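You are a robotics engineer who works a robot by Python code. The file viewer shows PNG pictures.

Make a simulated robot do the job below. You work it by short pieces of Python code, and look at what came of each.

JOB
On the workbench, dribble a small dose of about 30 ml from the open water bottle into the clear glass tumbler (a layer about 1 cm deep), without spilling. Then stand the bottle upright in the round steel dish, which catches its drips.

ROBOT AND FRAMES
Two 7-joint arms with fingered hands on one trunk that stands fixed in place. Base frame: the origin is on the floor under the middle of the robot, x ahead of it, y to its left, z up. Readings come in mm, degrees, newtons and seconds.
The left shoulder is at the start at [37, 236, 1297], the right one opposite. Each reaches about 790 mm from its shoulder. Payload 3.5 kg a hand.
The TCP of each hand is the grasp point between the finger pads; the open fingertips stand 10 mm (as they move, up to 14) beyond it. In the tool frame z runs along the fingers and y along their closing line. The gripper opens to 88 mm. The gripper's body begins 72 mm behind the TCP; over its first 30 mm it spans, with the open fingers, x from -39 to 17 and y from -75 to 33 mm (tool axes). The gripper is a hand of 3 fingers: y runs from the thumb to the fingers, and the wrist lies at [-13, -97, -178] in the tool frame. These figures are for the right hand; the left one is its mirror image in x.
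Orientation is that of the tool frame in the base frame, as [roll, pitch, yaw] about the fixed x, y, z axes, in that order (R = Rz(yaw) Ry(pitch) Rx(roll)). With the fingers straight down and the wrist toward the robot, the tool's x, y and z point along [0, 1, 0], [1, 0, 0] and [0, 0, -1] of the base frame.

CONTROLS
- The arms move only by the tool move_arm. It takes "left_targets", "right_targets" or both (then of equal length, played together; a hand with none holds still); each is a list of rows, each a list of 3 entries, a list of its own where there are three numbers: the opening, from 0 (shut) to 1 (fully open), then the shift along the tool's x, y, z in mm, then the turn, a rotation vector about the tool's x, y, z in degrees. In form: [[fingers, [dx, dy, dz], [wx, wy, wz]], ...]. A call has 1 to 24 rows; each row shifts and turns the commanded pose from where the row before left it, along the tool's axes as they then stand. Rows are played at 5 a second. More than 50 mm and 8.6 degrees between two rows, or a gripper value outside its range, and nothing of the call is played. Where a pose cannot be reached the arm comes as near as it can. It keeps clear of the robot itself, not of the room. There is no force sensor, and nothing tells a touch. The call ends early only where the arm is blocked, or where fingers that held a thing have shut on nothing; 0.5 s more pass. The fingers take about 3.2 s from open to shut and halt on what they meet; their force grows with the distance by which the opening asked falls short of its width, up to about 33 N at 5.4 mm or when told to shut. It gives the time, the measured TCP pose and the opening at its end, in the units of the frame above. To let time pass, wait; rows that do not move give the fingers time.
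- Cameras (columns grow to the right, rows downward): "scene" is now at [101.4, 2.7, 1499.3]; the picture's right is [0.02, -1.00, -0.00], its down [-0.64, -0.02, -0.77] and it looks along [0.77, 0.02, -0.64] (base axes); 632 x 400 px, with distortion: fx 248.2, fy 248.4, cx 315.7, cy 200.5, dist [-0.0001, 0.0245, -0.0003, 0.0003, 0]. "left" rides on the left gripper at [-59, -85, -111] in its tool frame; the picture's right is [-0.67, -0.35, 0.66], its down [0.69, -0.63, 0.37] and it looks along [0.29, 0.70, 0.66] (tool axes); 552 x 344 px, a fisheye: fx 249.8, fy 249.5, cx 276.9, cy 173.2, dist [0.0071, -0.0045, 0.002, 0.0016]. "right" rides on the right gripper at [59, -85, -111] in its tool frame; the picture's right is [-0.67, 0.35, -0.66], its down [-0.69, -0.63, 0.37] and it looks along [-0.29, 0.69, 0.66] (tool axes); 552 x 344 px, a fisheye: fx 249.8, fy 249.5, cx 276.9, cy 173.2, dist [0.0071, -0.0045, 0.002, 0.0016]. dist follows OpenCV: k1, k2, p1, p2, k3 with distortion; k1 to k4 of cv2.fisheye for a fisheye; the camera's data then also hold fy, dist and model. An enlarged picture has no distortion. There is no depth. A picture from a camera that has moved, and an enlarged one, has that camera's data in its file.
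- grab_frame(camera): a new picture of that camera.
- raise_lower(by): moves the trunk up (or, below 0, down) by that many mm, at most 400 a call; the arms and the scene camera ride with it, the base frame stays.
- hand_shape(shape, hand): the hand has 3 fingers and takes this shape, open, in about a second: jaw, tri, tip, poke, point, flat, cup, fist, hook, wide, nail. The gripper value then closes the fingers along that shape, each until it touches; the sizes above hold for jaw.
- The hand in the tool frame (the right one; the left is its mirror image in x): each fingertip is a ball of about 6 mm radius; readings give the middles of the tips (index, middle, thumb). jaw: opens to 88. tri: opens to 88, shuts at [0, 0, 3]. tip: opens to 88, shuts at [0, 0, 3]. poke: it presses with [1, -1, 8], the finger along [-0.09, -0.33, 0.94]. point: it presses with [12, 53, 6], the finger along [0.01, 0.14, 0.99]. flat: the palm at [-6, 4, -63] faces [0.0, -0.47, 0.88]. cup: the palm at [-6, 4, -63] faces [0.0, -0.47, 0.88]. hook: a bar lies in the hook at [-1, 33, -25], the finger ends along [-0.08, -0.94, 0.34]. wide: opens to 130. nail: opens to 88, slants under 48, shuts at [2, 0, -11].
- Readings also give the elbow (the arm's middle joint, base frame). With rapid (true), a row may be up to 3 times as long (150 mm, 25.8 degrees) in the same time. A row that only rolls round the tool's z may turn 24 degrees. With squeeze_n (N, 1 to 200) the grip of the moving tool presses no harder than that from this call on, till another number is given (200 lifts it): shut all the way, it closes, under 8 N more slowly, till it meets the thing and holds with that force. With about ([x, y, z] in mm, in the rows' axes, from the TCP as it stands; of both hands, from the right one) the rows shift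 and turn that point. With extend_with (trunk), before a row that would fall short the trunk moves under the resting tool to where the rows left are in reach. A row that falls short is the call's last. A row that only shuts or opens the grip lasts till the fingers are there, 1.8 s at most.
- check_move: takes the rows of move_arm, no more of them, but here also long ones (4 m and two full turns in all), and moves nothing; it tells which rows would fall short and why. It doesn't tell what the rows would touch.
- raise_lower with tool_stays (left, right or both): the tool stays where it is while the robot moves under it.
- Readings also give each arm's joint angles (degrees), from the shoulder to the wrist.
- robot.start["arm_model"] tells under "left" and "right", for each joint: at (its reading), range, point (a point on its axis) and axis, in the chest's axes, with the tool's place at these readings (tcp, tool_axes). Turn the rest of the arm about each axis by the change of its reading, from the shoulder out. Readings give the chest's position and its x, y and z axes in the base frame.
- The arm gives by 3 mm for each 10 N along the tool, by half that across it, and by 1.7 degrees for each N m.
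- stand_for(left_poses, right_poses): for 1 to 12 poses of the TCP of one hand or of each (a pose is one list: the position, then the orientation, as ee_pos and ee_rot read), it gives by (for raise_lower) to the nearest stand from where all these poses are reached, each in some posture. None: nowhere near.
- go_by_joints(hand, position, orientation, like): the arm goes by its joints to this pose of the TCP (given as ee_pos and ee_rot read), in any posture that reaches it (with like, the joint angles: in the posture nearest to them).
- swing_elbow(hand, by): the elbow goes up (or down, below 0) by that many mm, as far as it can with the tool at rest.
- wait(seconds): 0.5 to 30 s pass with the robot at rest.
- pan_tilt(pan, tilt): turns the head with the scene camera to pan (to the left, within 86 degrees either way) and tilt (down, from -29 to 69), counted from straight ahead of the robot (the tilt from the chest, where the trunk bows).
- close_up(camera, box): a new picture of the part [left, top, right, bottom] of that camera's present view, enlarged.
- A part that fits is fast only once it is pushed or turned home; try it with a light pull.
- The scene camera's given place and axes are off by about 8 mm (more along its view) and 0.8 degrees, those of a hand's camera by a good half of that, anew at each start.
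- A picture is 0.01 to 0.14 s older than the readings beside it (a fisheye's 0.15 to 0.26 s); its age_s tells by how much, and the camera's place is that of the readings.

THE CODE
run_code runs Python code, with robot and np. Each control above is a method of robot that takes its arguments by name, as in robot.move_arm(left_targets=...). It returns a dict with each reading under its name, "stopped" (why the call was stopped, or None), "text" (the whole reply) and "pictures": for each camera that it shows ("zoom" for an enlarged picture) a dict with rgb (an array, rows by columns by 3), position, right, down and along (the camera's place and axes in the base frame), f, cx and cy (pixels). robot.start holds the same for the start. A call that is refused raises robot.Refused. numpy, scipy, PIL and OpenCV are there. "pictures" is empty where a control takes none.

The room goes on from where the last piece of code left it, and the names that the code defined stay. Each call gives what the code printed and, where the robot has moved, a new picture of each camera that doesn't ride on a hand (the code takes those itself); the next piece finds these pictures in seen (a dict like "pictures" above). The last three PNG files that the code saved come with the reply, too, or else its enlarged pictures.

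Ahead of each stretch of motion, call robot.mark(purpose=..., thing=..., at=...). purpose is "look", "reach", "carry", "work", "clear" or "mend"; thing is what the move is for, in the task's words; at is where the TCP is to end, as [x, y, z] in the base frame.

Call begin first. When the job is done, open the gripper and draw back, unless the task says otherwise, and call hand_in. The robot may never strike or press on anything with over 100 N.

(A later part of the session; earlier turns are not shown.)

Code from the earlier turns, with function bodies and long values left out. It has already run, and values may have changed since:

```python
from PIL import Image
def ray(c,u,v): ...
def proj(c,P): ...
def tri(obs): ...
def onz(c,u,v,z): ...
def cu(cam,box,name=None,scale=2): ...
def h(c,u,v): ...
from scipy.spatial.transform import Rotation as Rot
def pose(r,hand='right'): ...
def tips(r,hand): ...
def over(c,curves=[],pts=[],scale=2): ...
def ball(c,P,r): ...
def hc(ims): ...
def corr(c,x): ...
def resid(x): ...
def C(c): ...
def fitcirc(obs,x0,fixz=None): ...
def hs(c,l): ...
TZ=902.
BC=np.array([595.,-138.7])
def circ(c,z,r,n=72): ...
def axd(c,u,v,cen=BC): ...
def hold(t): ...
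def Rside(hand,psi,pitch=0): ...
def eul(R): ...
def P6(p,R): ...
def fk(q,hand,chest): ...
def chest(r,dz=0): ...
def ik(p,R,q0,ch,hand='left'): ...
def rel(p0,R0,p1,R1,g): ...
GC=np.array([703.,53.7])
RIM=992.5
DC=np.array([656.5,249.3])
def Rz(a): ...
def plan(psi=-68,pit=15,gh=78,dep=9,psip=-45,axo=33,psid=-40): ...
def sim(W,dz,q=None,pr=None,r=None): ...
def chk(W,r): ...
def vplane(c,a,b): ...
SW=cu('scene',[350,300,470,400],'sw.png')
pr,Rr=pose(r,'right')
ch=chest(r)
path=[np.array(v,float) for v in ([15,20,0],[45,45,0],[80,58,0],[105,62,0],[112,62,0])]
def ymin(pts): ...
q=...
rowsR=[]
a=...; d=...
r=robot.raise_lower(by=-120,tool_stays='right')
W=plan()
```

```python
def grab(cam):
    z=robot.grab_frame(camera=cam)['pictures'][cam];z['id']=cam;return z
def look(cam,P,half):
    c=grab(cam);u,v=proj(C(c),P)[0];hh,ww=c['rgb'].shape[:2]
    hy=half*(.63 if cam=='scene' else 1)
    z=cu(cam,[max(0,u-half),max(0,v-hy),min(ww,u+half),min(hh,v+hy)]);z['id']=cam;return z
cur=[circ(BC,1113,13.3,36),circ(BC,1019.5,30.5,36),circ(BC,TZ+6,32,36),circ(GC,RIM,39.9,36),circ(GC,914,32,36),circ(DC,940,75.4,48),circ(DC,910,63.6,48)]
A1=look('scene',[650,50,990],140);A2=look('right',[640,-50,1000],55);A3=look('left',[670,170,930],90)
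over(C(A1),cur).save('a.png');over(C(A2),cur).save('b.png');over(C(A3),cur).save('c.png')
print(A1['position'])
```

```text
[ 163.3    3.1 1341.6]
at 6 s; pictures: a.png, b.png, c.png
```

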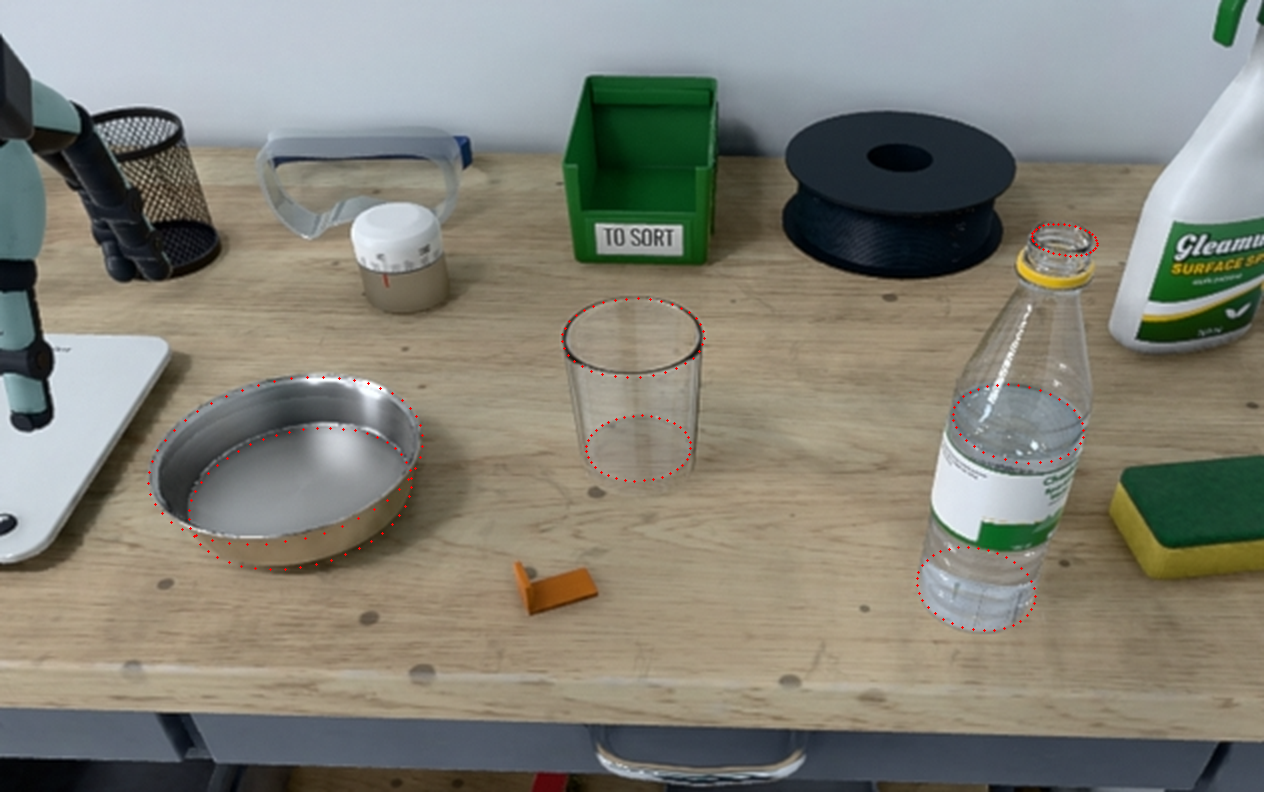

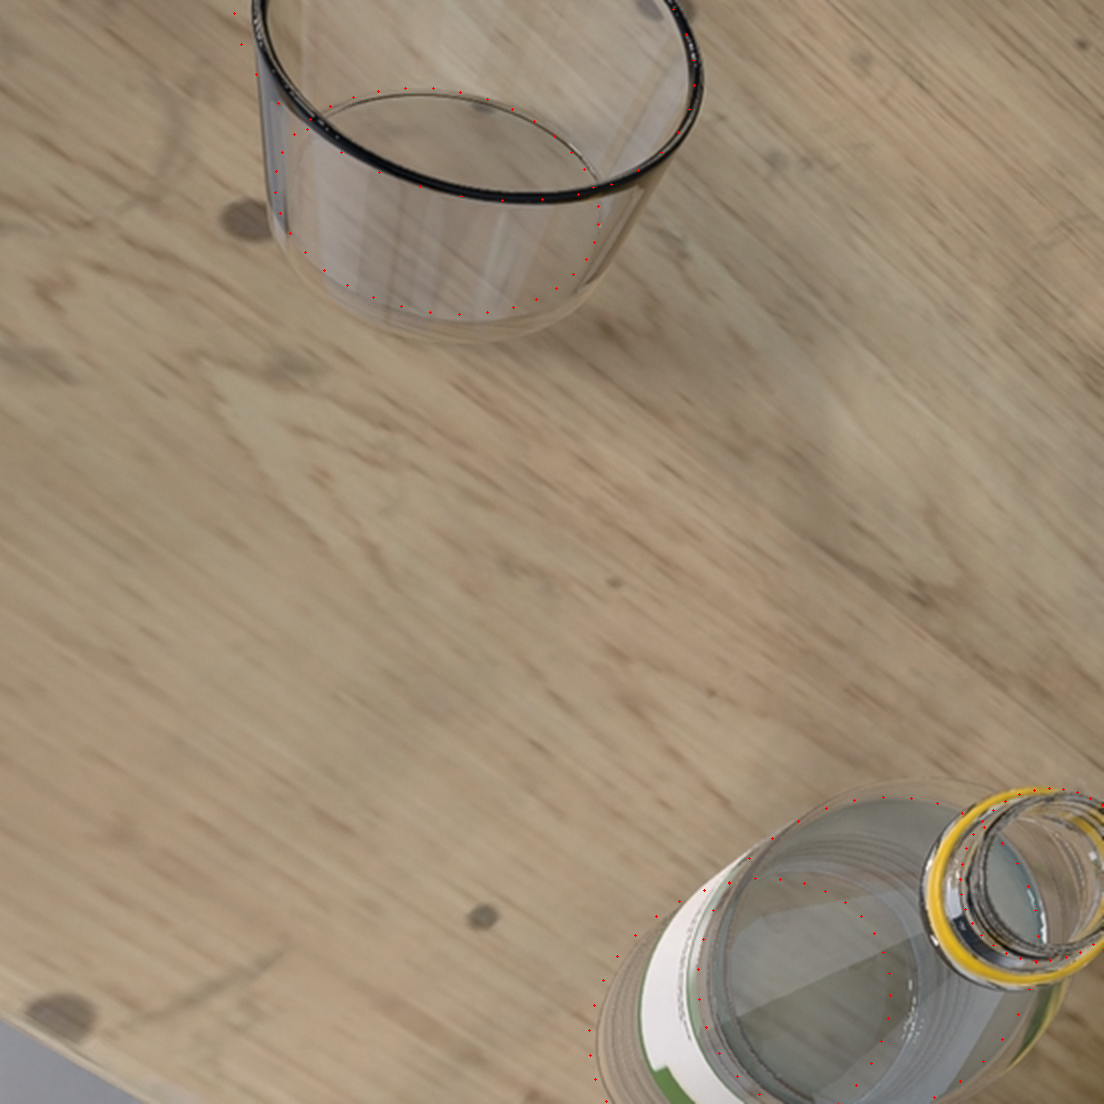

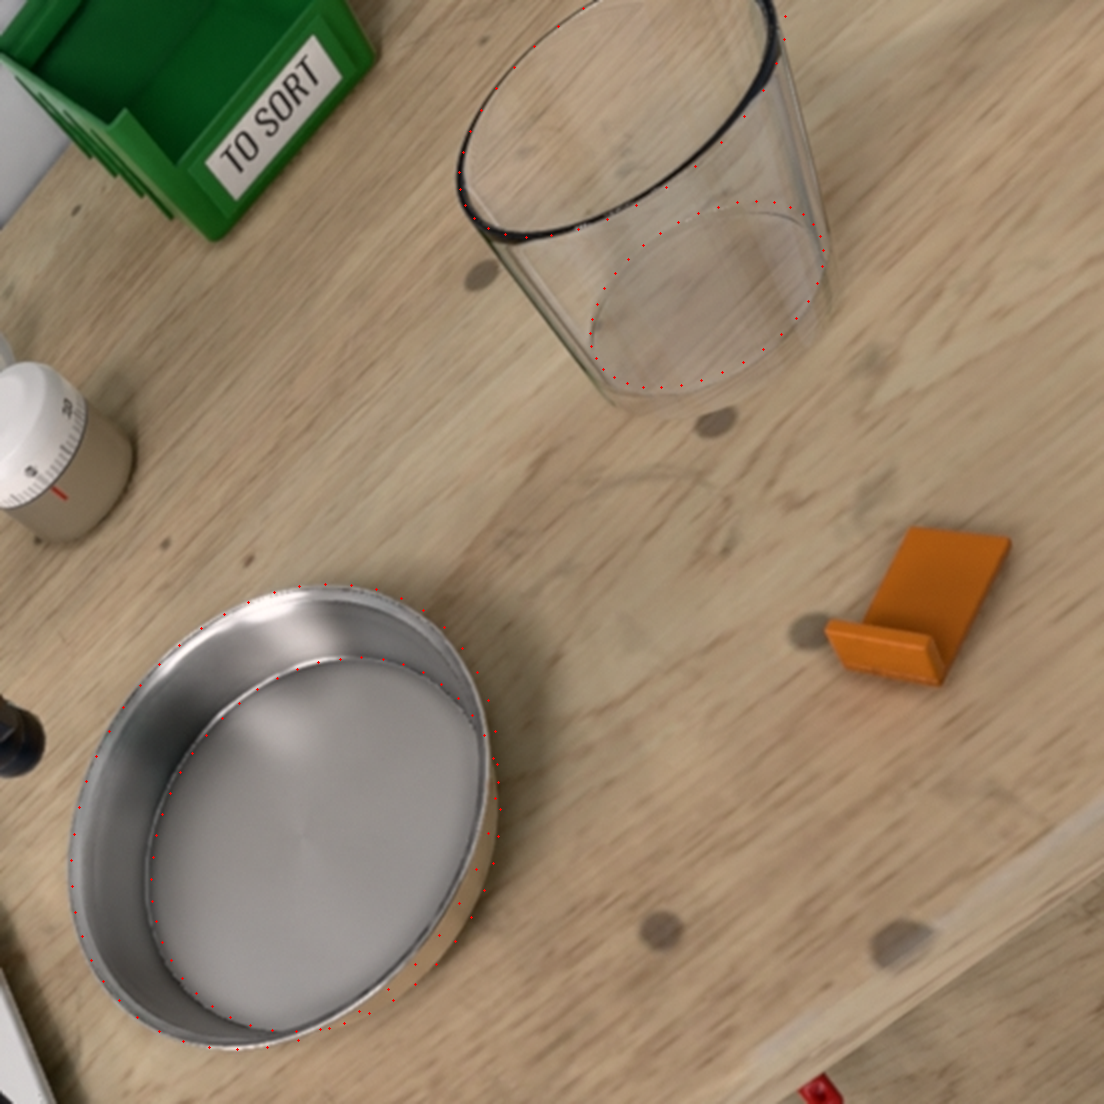

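```python
REF=dict(s=look('scene',np.r_[GC,945],40),r=look('right',np.r_[GC,930],40))
cmd=list(pose(r,'left'))
def ss(s):return s*s*(3-2*s)
def seg(a,b,n,ease=ss):
    rv=Rot.from_matrix(a[1].T@b[1]).as_rotvec()
    return [(a[0]+(b[0]-a[0])*ease(s),a[1]@Rot.from_rotvec(rv*ease(s)).as_matrix()) for s in np.linspace(0,1,n+1)[1:]]
def torows(poses,g):
    p,R=cmd;rows=[]
    for i,(p1,R1) in enumerate(poses):rows.append(rel(p,R,p1,R1,g if np.isscalar(g) else g[i]));p,R=p1,R1
    return rows
def go(poses,g,check=True,**kw):
    global r
    rows=torows(poses,g)
    if check:
        t=robot.check_move(left_targets=rows)['text'];assert t.startswith('every row'),t
    r=robot.move_arm(left_targets=rows,**kw)
    cmd[:]=poses[-1] if not r['stopped'] else pose(r,'left')
    p,R=pose(r,'left')
    print('t',r['time_s'],'pos',p,'err',p-poses[-1][0],np.degrees(Rot.from_matrix(R@poses[-1][1].T).as_rotvec()),'open',r['left_opening'],'q',r['left_joint angles'],'elb',r['left_elbow'],'Relb',r['right_elbow'],'stop',r['stopped'])
    return r
PIT=10;Rg=Rside('left',-68,PIT);pg=np.r_[BC,TZ+79]+9*Rg[:,2]
pre=pg-65*Rg[:,2]
a=tuple(cmd);P1=pre-90*Rg[:,2];rv=Rot.from_matrix(a[1].T@Rg).as_rotvec();n=15
ps=[]
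for s in np.linspace(0,1,n+1)[1:]:
    u=ss(s);ps.append(((1-u)**2*a[0]+2*u*(1-u)*P1+u*u*pre,a[1]@Rot.from_rotvec(rv*u).as_matrix()))
print(np.degrees(np.linalg.norm(rv)),[(round(np.linalg.norm(x[1])),round(np.linalg.norm(x[2]),1)) for x in torows(ps,1)])
robot.mark(purpose='reach',thing='open water bottle',at=[float(v) for v in pg])
go(ps,1)
B1=look('right',np.r_[BC,1000]-20*Rg[:,2],75);B2=grab('left')
tp=np.array(r['left_fingertips'])@Rg.T+pg
over(C(B1),[circ(BC,981,32.3)],list(tp)+list(tips(r,'left'))).save('a.png');over(C(B2),[circ(BC,TZ+105,32.3),circ(BC,TZ+55,32.3),circ(BC,TZ+3,31)]).save('b.png')
```

```text
82.37809498141338 [(7, np.float64(1.0)), (19, np.float64(3.0)), (28, np.float64(4.6)), (34, np.float64(5.9)), (38, np.float64(6.9)), (39, np.float64(7.6)), (38, np.float64(8.1)), (35, np.float64(8.2)), (31, np.float64(8.1)), (26, np.float64(7.6)), (21, np.float64(6.9)), (16, np.float64(5.9)), (11, np.float64(4.6)), (7, np.float64(3.0)), (2, np.float64(1.0))]
t 9.9 pos [572.5 -86.8 990.6] err [-1.84  0.77 -0.12] [ 0.2   0.31 -0.08] open 87.6 q [48.7, 19.2, -44.5, 101.5, 4.7, -52.4, 147.3] elb [279.9, 284.6, 930.8] Relb [257.0, -323.6, 1388.4] stop None
at 10 s; pictures: scene, a.png, b.png
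```

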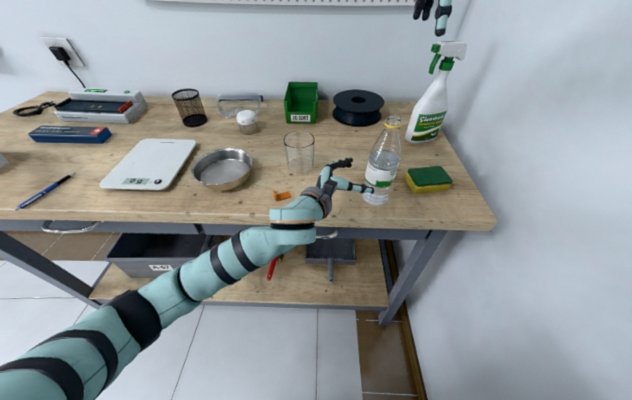

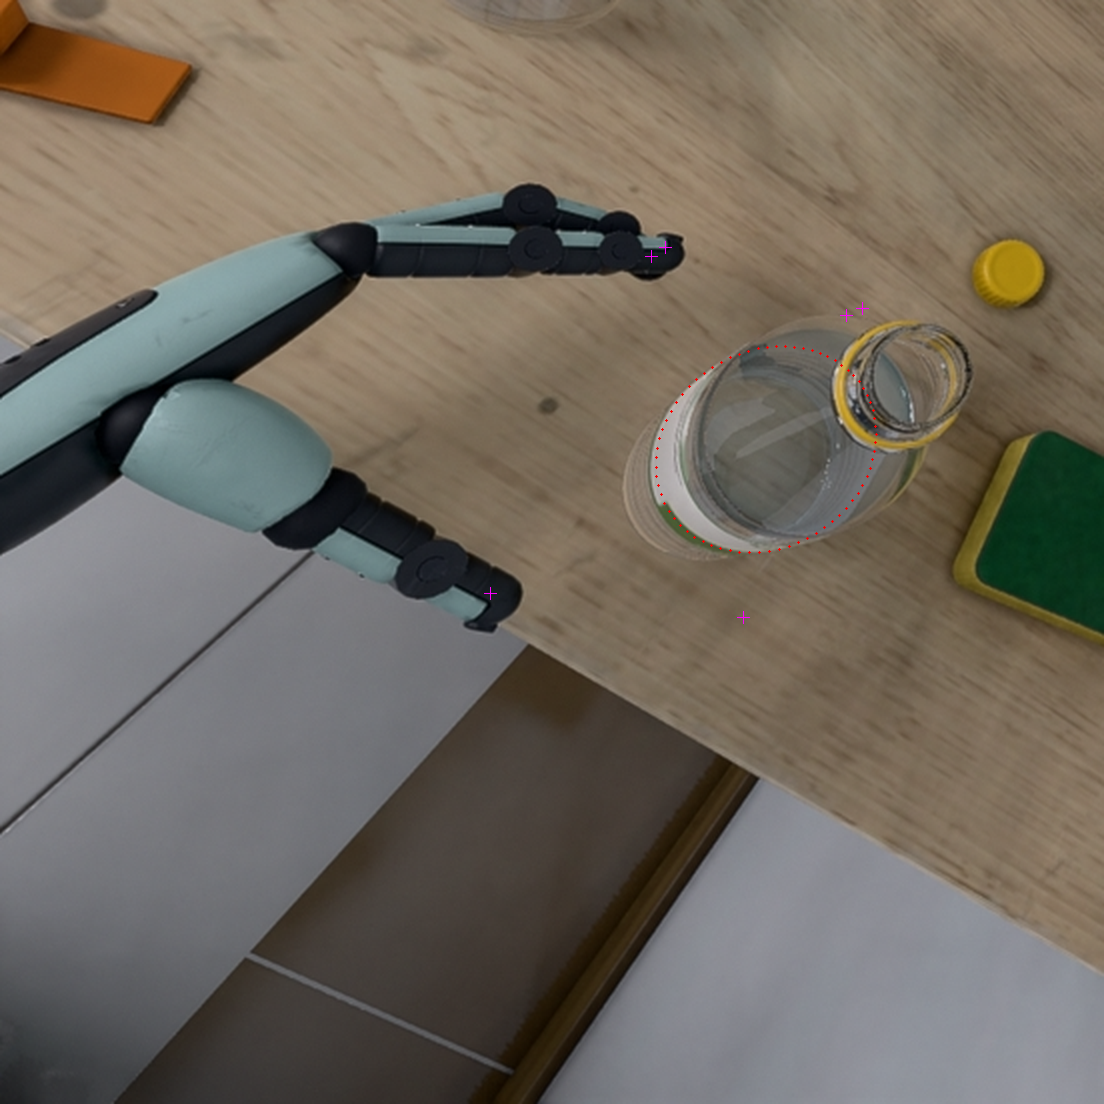

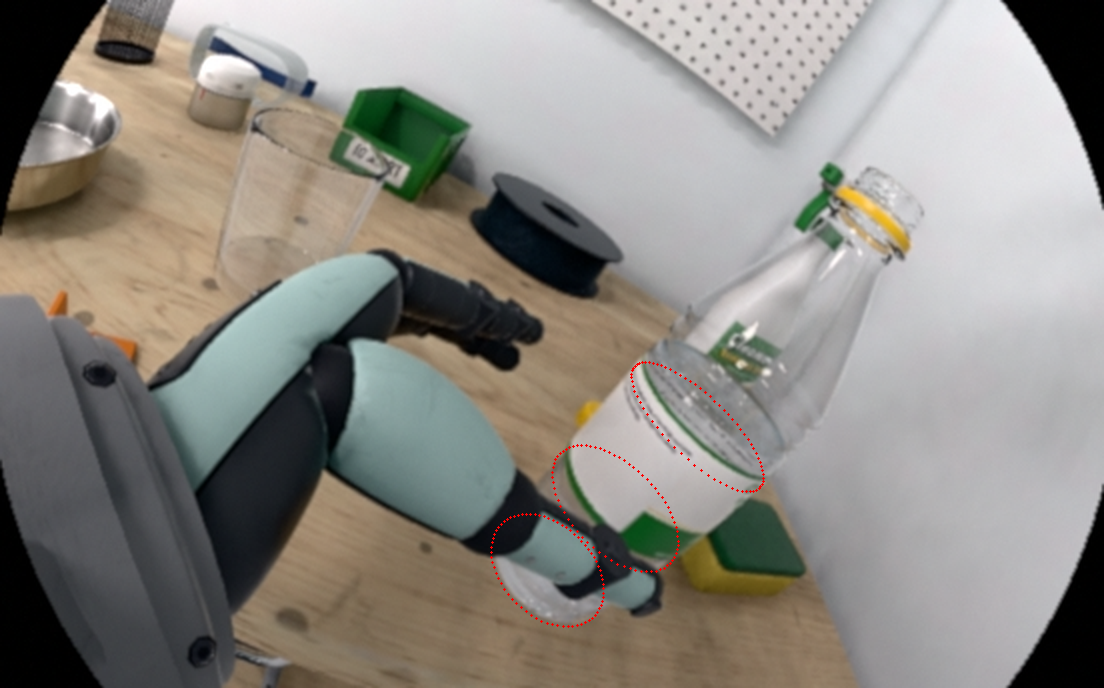

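```python
REF['lb']=look('left',np.r_[BC,1050],90)
pg=np.r_[BC,TZ+80]+6*Rg[:,2]+[1.3,-.5,0]
robot.mark(purpose='reach',thing='open water bottle',at=[float(v) for v in pg])
ps=seg(tuple(cmd),(pg,Rg),6)+[(pg,Rg)]
go(ps,[1]*6+[0],squeeze_n=24)
print(r['left_fingertips'])
B1=look('right',np.r_[BC,1000]-10*Rg[:,2],65);B2=grab('left');B3=look('scene',np.r_[BC,1005],85)
cb=[circ(BC,1113,13.3,36),circ(BC,TZ+6,32,36)]
over(C(B1),cb,list(tips(r,'left'))).save('a.png');over(C(B2),cb).save('b.png');over(C(B3),cb).save('c.png')
```

```text
t 13.3 pos [ 598.2 -144.2  980.5] err [-0.31  0.48 -0.46] [ 0.2   0.31 -0.08] open 48.2 q [54.2, 9.6, -45.6, 86.5, -1.7, -47.6, 148.9] elb [297.0, 227.9, 938.9] Relb [257.0, -323.6, 1388.4] stop None
[[-4.3, 33.1, 2.8], [9.9, 34.3, 2.8], [0.5, -31.2, 2.9]]
at 13 s; pictures: scene, a.png, b.png, c.png
```

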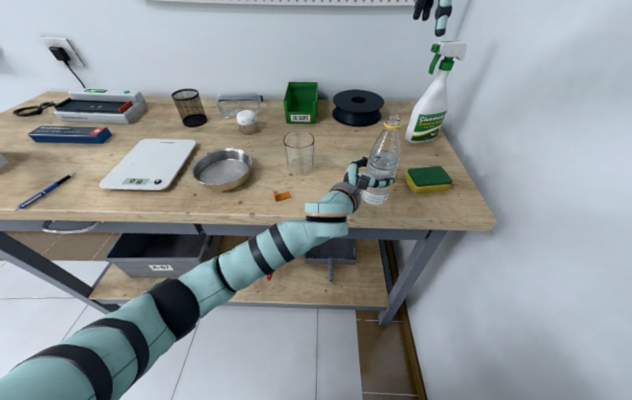

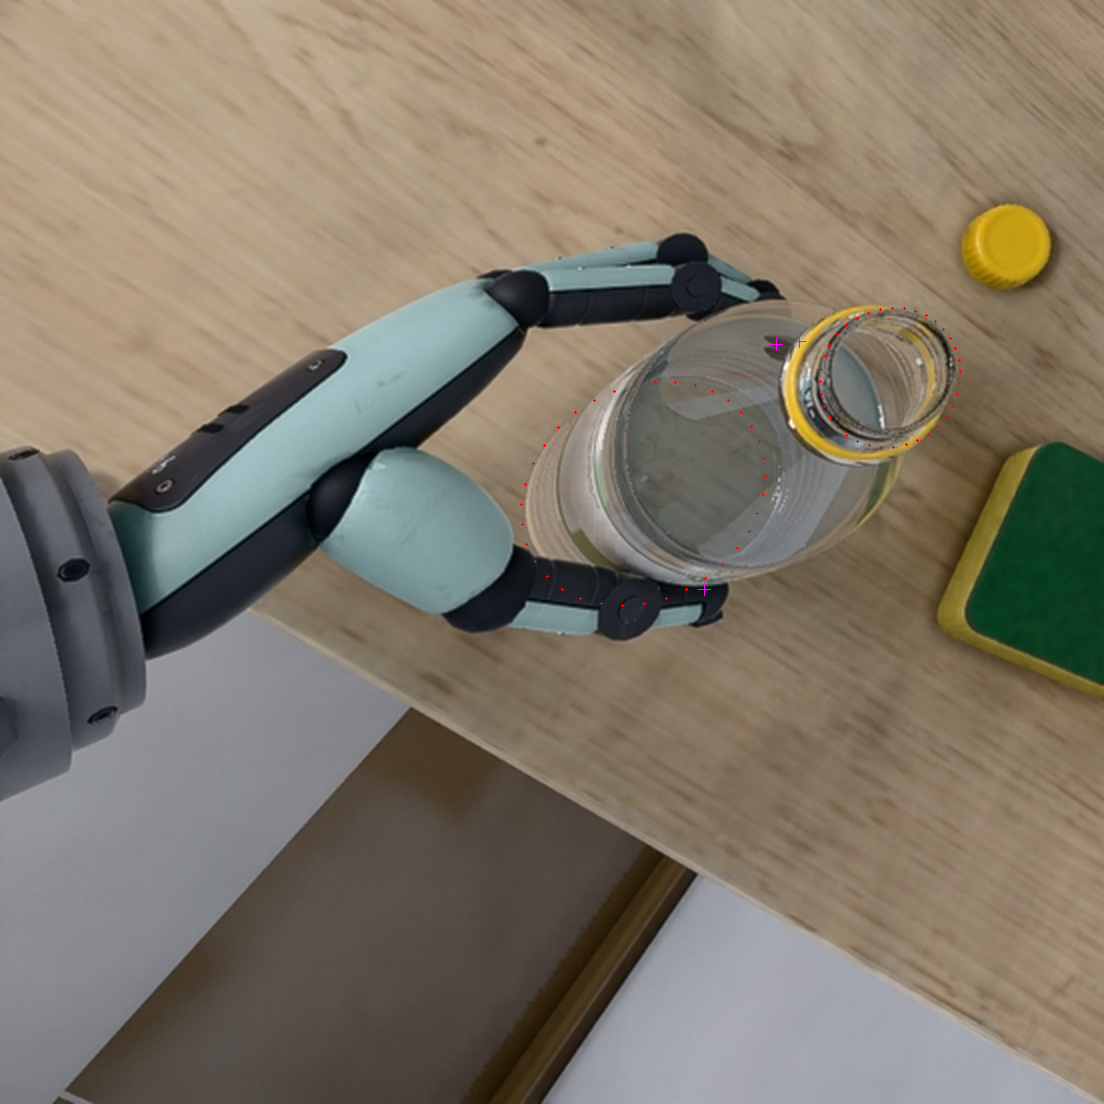

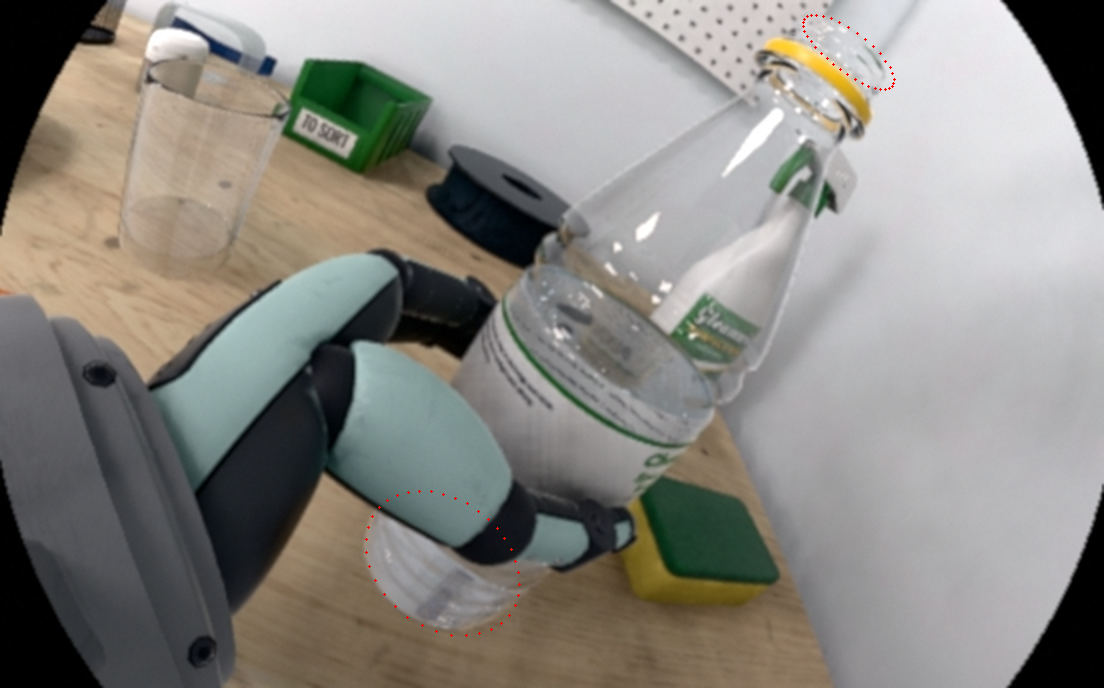

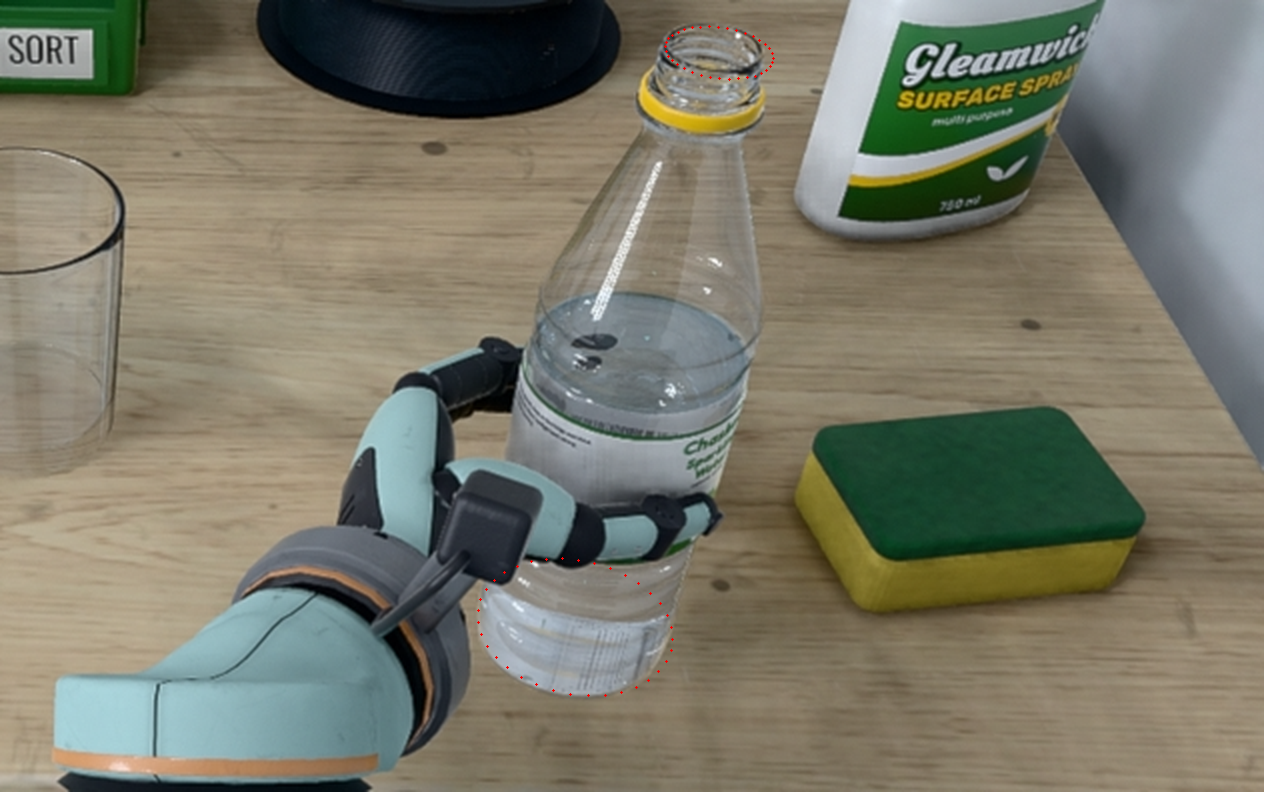

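```python
T=tips(r,'left')
D1=look('left',T[2]-15*Rg[:,2],50);D2=look('right',T[2]-10*Rg[:,2]+[10,0,0],30);D3=look('scene',np.r_[BC,1000],45)
over(C(D1),[ball(C(D1),T[2],6)]).save('a.png');over(C(D2),[ball(C(D2),T[2],6),circ(BC+[0,1.5],980,32.3)]).save('b.png');over(C(D3),[circ(BC+[0,1.5],1019.5,30.5,36)]).save('c.png')
print(r['text'])
```

```text
time_s: 13.3
left_ee_pos: [598.2, -144.2, 980.5]
left_ee_rot: [-178.8, 79.7, 113.1]
left_opening: 48.2
left_shape: jaw
left_fingertips: [[-4.3, 33.1, 2.8], [9.9, 34.3, 2.8], [0.5, -31.2, 2.9]]
left_joint angles: [54.2, 9.6, -45.6, 86.5, -1.7, -47.6, 148.9]
left_elbow: [297.0, 227.9, 938.9]
right_ee_pos: [593.2, -151.8, 1260.5]
right_ee_rot: [-179.9, 0.0, 90.1]
right_opening: 87.8
right_shape: jaw
right_fingertips: [[5.5, 49.6, 1.5], [-9.6, 49.8, 3.4], [-0.8, -49.9, 0.7]]
right_joint angles: [145.7, 54.5, -114.6, 73.7, 136.1, -79.9, 64.7]
right_elbow: [257.0, -323.6, 1388.4]
left joints allow a turn about the tool's z of: [30.0, -80.0]
trunk travel left (down, up): [-220.0, 235.0]
chest position: [18.7, -1.8, 1142.2]
chest axes: [[0.9887, 0.0001, -0.1499], [0.0, 1.0, 0.0007], [0.1499, -0.0007, 0.9887]]
head pan, tilt: [1.4, 37.9]
at 13 s; pictures: a.png, b.png, c.png
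```

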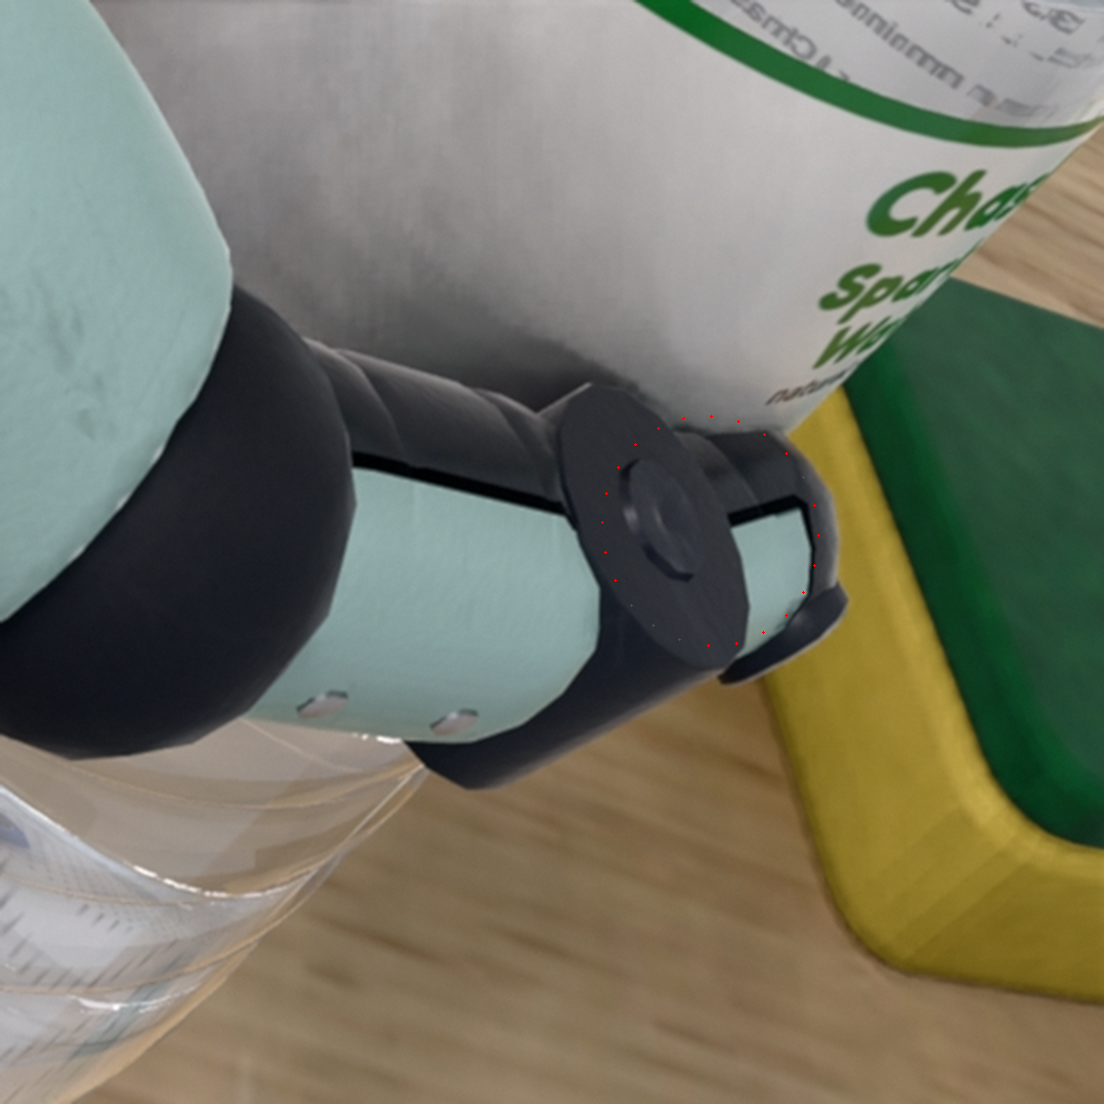

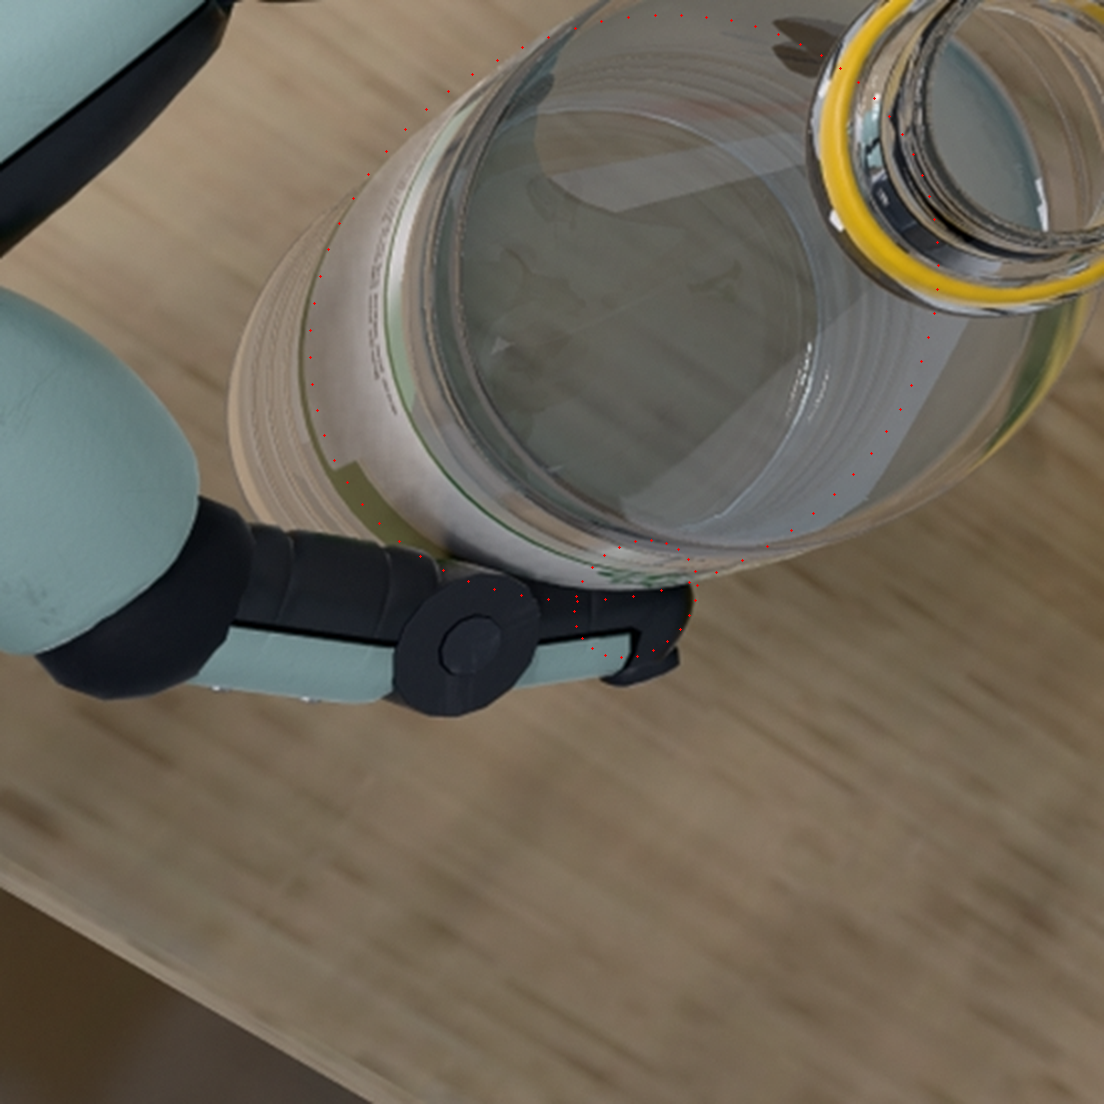

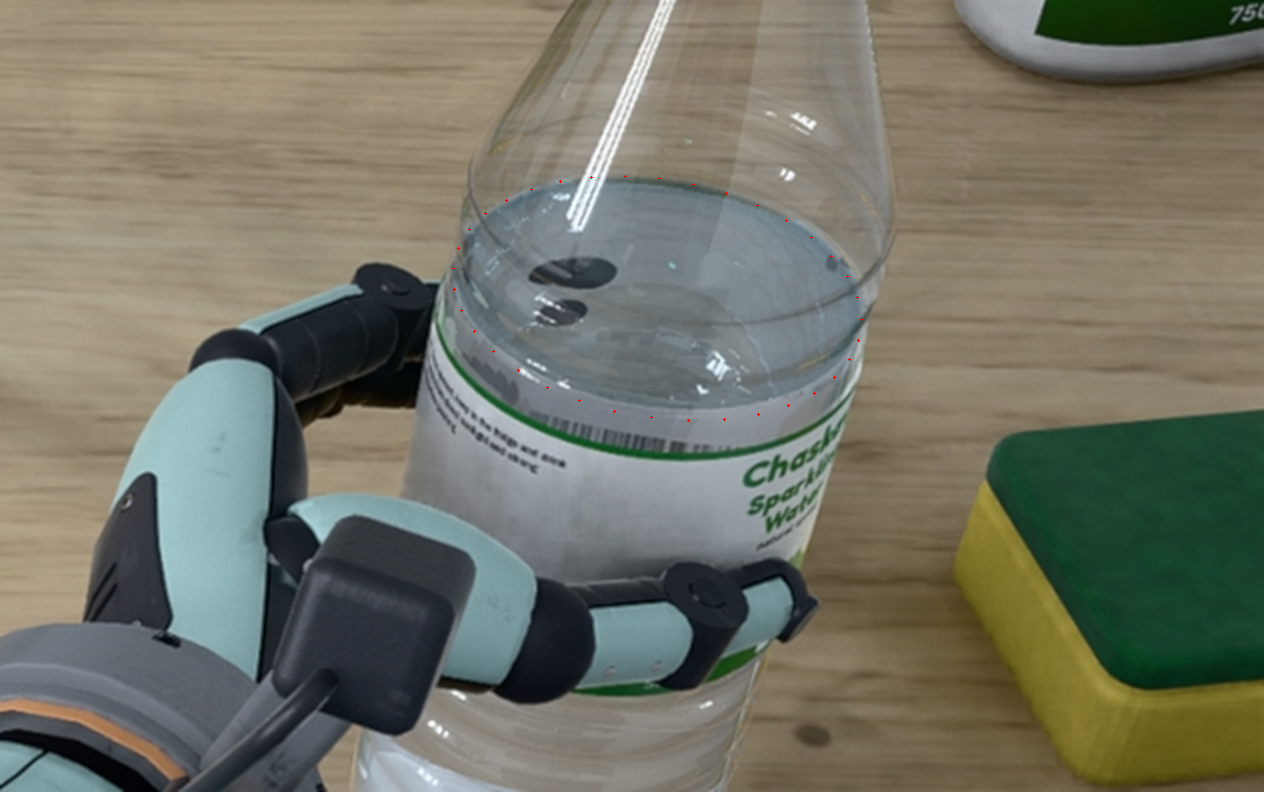

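```python
pm,Rm=pose(r,'left')
base_t=Rm.T@(np.array([595.5,-137.5,TZ])-pm);ax_t=Rm.T@np.array([0,0,1.]);grip_t=base_t+80*ax_t
REF['inhand']=cu('left',[330,0,470,140]);REF['inhand']['id']='left';REF['inhand_pose']=(pm,Rm)
REF['inhand_full']=grab('left')
PSI=-55;AXO=33
a=np.radians(PSI+AXO);AX=np.array([np.cos(a),np.sin(a),0]);D=np.array([np.sin(a),-np.cos(a),0])
Ru=Rside('left',PSI,PIT);d_t=Ru.T@D;lip_t=base_t+211*ax_t+11*d_t
def Rt(th,psi=PSI):return Rz(psi-PSI)@Rot.from_rotvec(AX*np.radians(th)).as_matrix()@Ru
def bylip(th,back,z):R=Rt(th);return (np.r_[GC,z]-back*D-R@lip_t,R)
def bygrip(P,th,psi):R=Rt(th,psi);return (np.array(P)-R@grip_t,R)
oprof=np.array([(0,27),(5,32),(40,32),(80,32.5),(112,32.5),(138,31.5),(146,29.3),(155,26),(165,22),(175,18),(185,13.5),(194,17),(211,13.3)])
def bpts(p,R,prof=oprof,n=24):
    e1=d_t-ax_t*(d_t@ax_t);e1/=np.linalg.norm(e1);e2=np.cross(ax_t,e1);t=np.linspace(0,2*np.pi,n,endpoint=False)[:,None]
    return np.concatenate([base_t+s*ax_t+rr*(e1*np.cos(t)+e2*np.sin(t)) for s,rr in prof])@R.T+p
HS=[([-59,-85,-111],25),([13,-97,-178],50),([13,-64,-134],48),([10,-30,-95],30),([0,-42,-55],15),([0,-38,-15],10),([3,25,-65],20),([3,42,-20],16)]
def cyl(P,c,rr,top):
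    dr=np.hypot(*(P[:,:2]-c).T)-rr;dz=P[:,2]-top
    return np.where((dr<0)&(dz<0),np.maximum(dr,dz),np.hypot(np.maximum(dr,0),np.maximum(dz,0)))
def clear(ps):
    for p,R in ps:
        B=bpts(p,R);Hh=np.array([x[0] for x in HS])@R.T+p;hr=np.array([x[1] for x in HS])
        print(p.round(),'tilt',round(np.degrees(np.arccos((R@ax_t)[2])),1),'lip',(p+R@lip_t).round(),{n:(round(cyl(B,*o).min()),round((cyl(Hh,*o)-hr).min())) for n,o in dict(glass=(GC,40,RIM),dish=(DC,76,941),timer=([890,244],32,965),table=([700,0],900,TZ)).items()})
from scipy.interpolate import CubicSpline,PchipInterpolator
pe,Re=bylip(68,13,1056);ge=pe+Re@grip_t;g0=cmd[0]+cmd[1]@grip_t
tt=[0,4,10,16,24]
sp=PchipInterpolator([-1]+tt+[25],[g0,g0,g0+[0,14,42],[600,60,1056],[690,165,1052],ge,ge])
ps=[]
for i in range(1,25):
    ps.append(bygrip(sp(i),68*ss(np.clip((i-9)/15,0,1)),-68+(PSI+68)*ss(np.clip((i-2)/12,0,1))))
clear(ps);print([(round(np.linalg.norm(x[1])),round(np.linalg.norm(x[2]),1)) for x in torows(ps,0)])
W=[bylip(75,11,1030),bylip(80,10,1014),bylip(85,10,1014)];clear(W)
sim(ps[5::6]+W,0,r=r);print(chk(ps[1::2]+W,r))
```

```text
[ 599. -144.  986.] tilt 0.4 lip [ 589. -145. 1119.] {'glass': (146, 106), 'dish': (283, 219), 'timer': (417, 381), 'table': (5, 47)}
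[ 599. -141.  998.] tilt 0.4 lip [ 589. -143. 1131.] {'glass': (144, 104), 'dish': (280, 219), 'timer': (415, 380), 'table': (18, 59)}
[ 599. -136. 1012.] tilt 0.4 lip [ 589. -138. 1145.] {'glass': (140, 104), 'dish': (276, 220), 'timer': (411, 379), 'table': (32, 73)}
[ 599. -131. 1023.] tilt 0.4 lip [ 589. -133. 1155.] {'glass': (136, 103), 'dish': (271, 221), 'timer': (407, 377), 'table': (42, 83)}
[ 599. -116. 1030.] tilt 0.4 lip [ 589. -118. 1163.] {'glass': (123, 97), 'dish': (257, 214), 'timer': (396, 369), 'table': (50, 91)}
[ 599.  -87. 1038.] tilt 0.4 lip [ 590.  -90. 1170.] {'glass': (100, 84), 'dish': (229, 198), 'timer': (374, 352), 'table': (57, 98)}
[ 600.  -51. 1044.] tilt 0.4 lip [ 591.  -53. 1177.] {'glass': (72, 64), 'dish': (194, 178), 'timer': (347, 328), 'table': (63, 105)}
[ 601.  -11. 1050.] tilt 0.4 lip [ 592.  -14. 1182.] {'glass': (48, 54), 'dish': (157, 152), 'timer': (320, 304), 'table': (69, 110)}
[ 602.   25. 1053.] tilt 0.4 lip [ 593.   22. 1186.] {'glass': (34, 55), 'dish': (123, 132), 'timer': (297, 283), 'table': (72, 114)}
[ 604.   54. 1054.] tilt 1.0 lip [ 594.   49. 1187.] {'glass': (31, 61), 'dish': (97, 120), 'timer': (279, 268), 'table': (74, 115)}
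[ 610.   77. 1054.] tilt 3.3 lip [ 598.   66. 1186.] {'glass': (28, 68), 'dish': (75, 113), 'timer': (260, 254), 'table': (72, 116)}
[ 624.   99. 1054.] tilt 7.1 lip [ 608.   81. 1184.] {'glass': (27, 76), 'dish': (53, 108), 'timer': (233, 235), 'table': (71, 116)}
[ 642.  121. 1053.] tilt 12.0 lip [ 623.   92. 1181.] {'glass': (33, 85), 'dish': (41, 100), 'timer': (204, 214), 'table': (69, 117)}
[ 662.  139. 1051.] tilt 17.7 lip [ 638.   98. 1176.] {'glass': (42, 79), 'dish': (34, 90), 'timer': (175, 194), 'table': (68, 117)}
[ 681.  153. 1050.] tilt 24.0 lip [ 652.   99. 1168.] {'glass': (52, 76), 'dish': (29, 83), 'timer': (150, 178), 'table': (67, 118)}
[ 695.  160. 1049.] tilt 30.6 lip [ 661.   95. 1159.] {'glass': (62, 73), 'dish': (29, 80), 'timer': (132, 169), 'table': (67, 118)}
[ 706.  164. 1046.] tilt 37.4 lip [ 667.   87. 1147.] {'glass': (62, 71), 'dish': (29, 78), 'timer': (118, 162), 'table': (68, 116)}
[ 717.  168. 1042.] tilt 44.1 lip [ 674.   81. 1132.] {'glass': (63, 70), 'dish': (29, 74), 'timer': (103, 154), 'table': (67, 113)}
[ 729.  171. 1036.] tilt 50.4 lip [ 682.   75. 1115.] {'glass': (57, 69), 'dish': (28, 68), 'timer': (90, 145), 'table': (65, 107)}
[ 739.  174. 1029.] tilt 56.1 lip [ 690.   71. 1097.] {'glass': (53, 71), 'dish': (29, 61), 'timer': (78, 137), 'table': (63, 99)}
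[ 748.  176. 1023.] tilt 60.9 lip [ 697.   68. 1081.] {'glass': (44, 73), 'dish': (31, 55), 'timer': (68, 129), 'table': (61, 92)}
[ 755.  178. 1018.] tilt 64.7 lip [ 703.   67. 1068.] {'glass': (39, 76), 'dish': (34, 50), 'timer': (60, 122), 'table': (59, 86)}
[ 760.  179. 1014.] tilt 67.2 lip [ 706.   66. 1059.] {'glass': (35, 79), 'dish': (36, 45), 'timer': (54, 118), 'table': (58, 81)}
[ 761.  180. 1013.] tilt 68.0 lip [ 708.   66. 1056.] {'glass': (35, 77), 'dish': (37, 44), 'timer': (52, 116), 'table': (57, 80)}
[(5, np.float64(0.0)), (13, np.float64(0.0)), (15, np.float64(0.3)), (12, np.float64(0.7)), (16, np.float64(1.1)), (29, np.float64(1.3)), (37, np.float64(1.5)), (40, np.float64(1.6)), (37, np.float64(1.6)), (28, np.float64(1.7)), (24, np.float64(2.8)), (27, np.float64(3.9)), (28, np.float64(4.9)), (27, np.float64(5.7)), (23, np.float64(6.3)), (16, np.float64(6.7)), (12, np.float64(6.8)), (13, np.float64(6.7)), (13, np.float64(6.3)), (12, np.float64(5.7)), (11, np.float64(4.9)), (9, np.float64(3.8)), (6, np.float64(2.4)), (2, np.float64(0.9))]
[ 762.  182. 1003.] tilt 75.0 lip [ 707.   64. 1030.] {'glass': (20, 73), 'dish': (38, 32), 'timer': (49, 112), 'table': (54, 68)}
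[762. 182. 998.] tilt 80.0 lip [ 707.   63. 1014.] {'glass': (9, 73), 'dish': (37, 26), 'timer': (48, 111), 'table': (56, 63)}
[ 763.  183. 1010.] tilt 85.0 lip [ 707.   63. 1014.] {'glass': (13, 73), 'dish': (49, 36), 'timer': (54, 121), 'table': (73, 72)}
[ 599.  -87. 1038.] [ 55.  17. -41.  99.  10. -58. 147.] err 0.0 elbow [305. 265. 952.] wrist [ 436.   31. 1056.] bend 50 42
[ 624.   99. 1054.] [ 47.  43. -32. 111.  20. -55. 142.] err 0.0 elbow [269. 398. 980.] wrist [ 443.  190. 1074.] bend 47 47
[ 717.  168. 1042.] [ 59.  50. -44.  88.   5. -34. 120.] err 0.0 elbow [ 298.  410. 1042.] wrist [ 530.  242. 1065.] bend 30 30
[ 761.  180. 1013.] [ 63.  44. -47.  72. -17. -24. 111.] err 0.0 elbow [ 317.  380. 1038.] wrist [ 570.  245. 1034.] bend 21 21
[ 762.  182. 1003.] [ 62.  43. -47.  71. -24. -23. 110.] err 0.0 elbow [ 316.  377. 1031.] wrist [ 570.  244. 1022.] bend 20 20
[762. 182. 998.] [ 61.  43. -47.  71. -28. -23. 108.] err 0.0 elbow [ 315.  376. 1028.] wrist [ 570.  244. 1016.] bend 19 19
[ 763.  183. 1010.] [ 63.  44. -49.  72. -28. -24. 106.] err 0.0 elbow [ 317.  380. 1038.] wrist [ 570.  243. 1026.] bend 21 20
every row is in reach
left fingertips at the last pose, as now bent (base frame): [[780.0, 173.0, 1036.0], [784.0, 186.0, 1037.0], [747.0, 186.0, 983.0]]
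at 13 s; pictures: scene, 089_zoom.png
```

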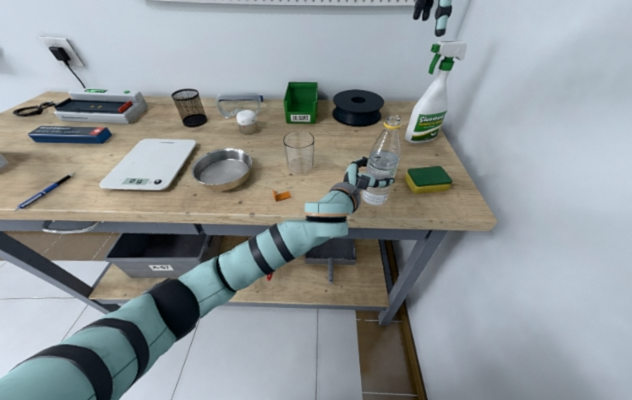

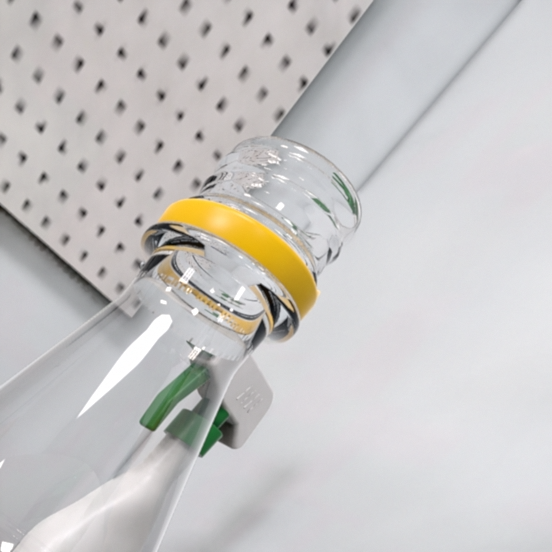

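```python
PSI=-48
a=np.radians(PSI+AXO);AX=np.array([np.cos(a),np.sin(a),0]);D=np.array([np.sin(a),-np.cos(a),0])
Ru=Rside('left',PSI,PIT);d_t=Ru.T@D;lip_t=base_t+211*ax_t+11*d_t
pe,Re=bylip(60,18,1092);ge=pe+Re@grip_t
sp=PchipInterpolator([-1]+tt+[25],[g0,g0,g0+[0,16,42],[597,58,1058],[672,160,1058],ge,ge])
ps=[bygrip(sp(i),60*ss(np.clip((i-9)/15,0,1)),-68+(PSI+68)*ss(np.clip((i-2)/12,0,1))) for i in range(1,25)]
W=[bylip(68,13,1060),bylip(75,11,1032),bylip(80,10,1015),bylip(85,10,1014)];clear(ps[7::2]+W)
sim(ps[5::6]+W,0,r=r)
robot.mark(purpose='carry',thing='open water bottle',at=[float(v) for v in pe])
go(ps,0)
def inhand():
    z=cu('left',[330,0,470,140]);z['id']='left';return z
E0=inhand();hc([Image.fromarray(REF['inhand']['rgb']),Image.fromarray(E0['rgb'])]).save('a.png')
pm,Rm=pose(r,'left');mod=bpts(pm,Rm,[(5,32),(112,32.3),(211,13.3)],36)
E1=look('scene',[710,130,1000],100);over(C(E1),[mod]).save('b.png')
E2=grab('left');over(C(E2),[mod,circ(GC,RIM,39.9,36)]).save('c.png')
```

```text
[ 600.  -11. 1051.] tilt 0.4 lip [ 591.  -15. 1184.] {'glass': (50, 57), 'dish': (158, 155), 'timer': (321, 306), 'table': (70, 112)}
[ 601.   52. 1056.] tilt 0.9 lip [ 592.   46. 1189.] {'glass': (33, 66), 'dish': (101, 125), 'timer': (283, 274), 'table': (76, 117)}
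[ 617.   96. 1056.] tilt 6.3 lip [ 604.   78. 1187.] {'glass': (32, 81), 'dish': (59, 110), 'timer': (244, 246), 'table': (74, 119)}
[ 648.  134. 1056.] tilt 15.6 lip [ 630.   95. 1181.] {'glass': (45, 85), 'dish': (42, 104), 'timer': (194, 212), 'table': (72, 121)}
[ 677.  156. 1055.] tilt 27.0 lip [ 653.   93. 1170.] {'glass': (60, 78), 'dish': (34, 93), 'timer': (155, 188), 'table': (72, 123)}
[ 703.  165. 1051.] tilt 38.9 lip [ 673.   81. 1150.] {'glass': (65, 71), 'dish': (34, 85), 'timer': (125, 170), 'table': (73, 121)}
[ 729.  172. 1043.] tilt 49.5 lip [ 695.   72. 1124.] {'glass': (63, 69), 'dish': (34, 76), 'timer': (96, 151), 'table': (72, 115)}
[ 750.  177. 1035.] tilt 57.1 lip [ 714.   68. 1101.] {'glass': (59, 72), 'dish': (36, 68), 'timer': (74, 135), 'table': (70, 105)}
[ 759.  179. 1032.] tilt 60.0 lip [ 721.   66. 1092.] {'glass': (55, 74), 'dish': (39, 65), 'timer': (65, 128), 'table': (69, 101)}
[ 760.  180. 1017.] tilt 68.0 lip [ 706.   66. 1060.] {'glass': (37, 80), 'dish': (39, 48), 'timer': (55, 120), 'table': (61, 84)}
[ 761.  182. 1005.] tilt 75.0 lip [ 706.   64. 1032.] {'glass': (21, 74), 'dish': (38, 34), 'timer': (51, 114), 'table': (56, 70)}
[761. 183. 999.] tilt 80.0 lip [ 706.   63. 1015.] {'glass': (10, 74), 'dish': (37, 27), 'timer': (50, 113), 'table': (57, 64)}
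[ 762.  184. 1010.] tilt 85.0 lip [ 706.   63. 1014.] {'glass': (13, 74), 'dish': (49, 36), 'timer': (55, 121), 'table': (73, 72)}
[ 599.  -85. 1038.] [ 54.  16. -40.  99.   9. -60. 147.] err 0.0 elbow [302. 260. 948.] wrist [ 432.   28. 1057.] bend 52 42
[ 617.   96. 1056.] [ 45.  36. -29. 114.  16. -67. 145.] err 0.0 elbow [266. 371. 954.] wrist [ 427.  166. 1076.] bend 57 53
[ 703.  165. 1051.] [ 56.  47. -39.  95.   8. -50. 126.] err 0.0 elbow [ 295.  403. 1025.] wrist [ 508.  218. 1075.] bend 43 43
[ 759.  179. 1032.] [ 64.  44. -48.  77.  -6. -38. 116.] err 0.0 elbow [ 321.  379. 1045.] wrist [ 562.  223. 1054.] bend 33 33
[ 760.  180. 1017.] [ 64.  46. -49.  73. -16. -25. 114.] err 0.0 elbow [ 318.  385. 1046.] wrist [ 569.  245. 1038.] bend 22 22
[ 761.  182. 1005.] [ 63.  44. -49.  72. -24. -24. 112.] err 0.0 elbow [ 316.  381. 1037.] wrist [ 569.  245. 1024.] bend 21 21
[761. 183. 999.] [ 62.  44. -49.  71. -29. -24. 111.] err 0.0 elbow [ 316.  379. 1034.] wrist [ 569.  244. 1017.] bend 20 20
[ 762.  184. 1010.] [ 64.  45. -51.  72. -28. -25. 109.] err 0.0 elbow [ 318.  383. 1043.] wrist [ 569.  243. 1026.] bend 21 21
t 19.1 pos [ 758.1  179.4 1032.4] err [-0.58  0.57  0.47] [-0.14  0.29 -0.01] open 46.3 q [63.8, 44.9, -47.1, 78.7, -4.2, -39.2, 115.3] elb [314.9, 384.5, 1045.4] Relb [259.4, -322.3, 1388.7] stop None
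at 19 s; pictures: scene, a.png, b.png, c.png
```

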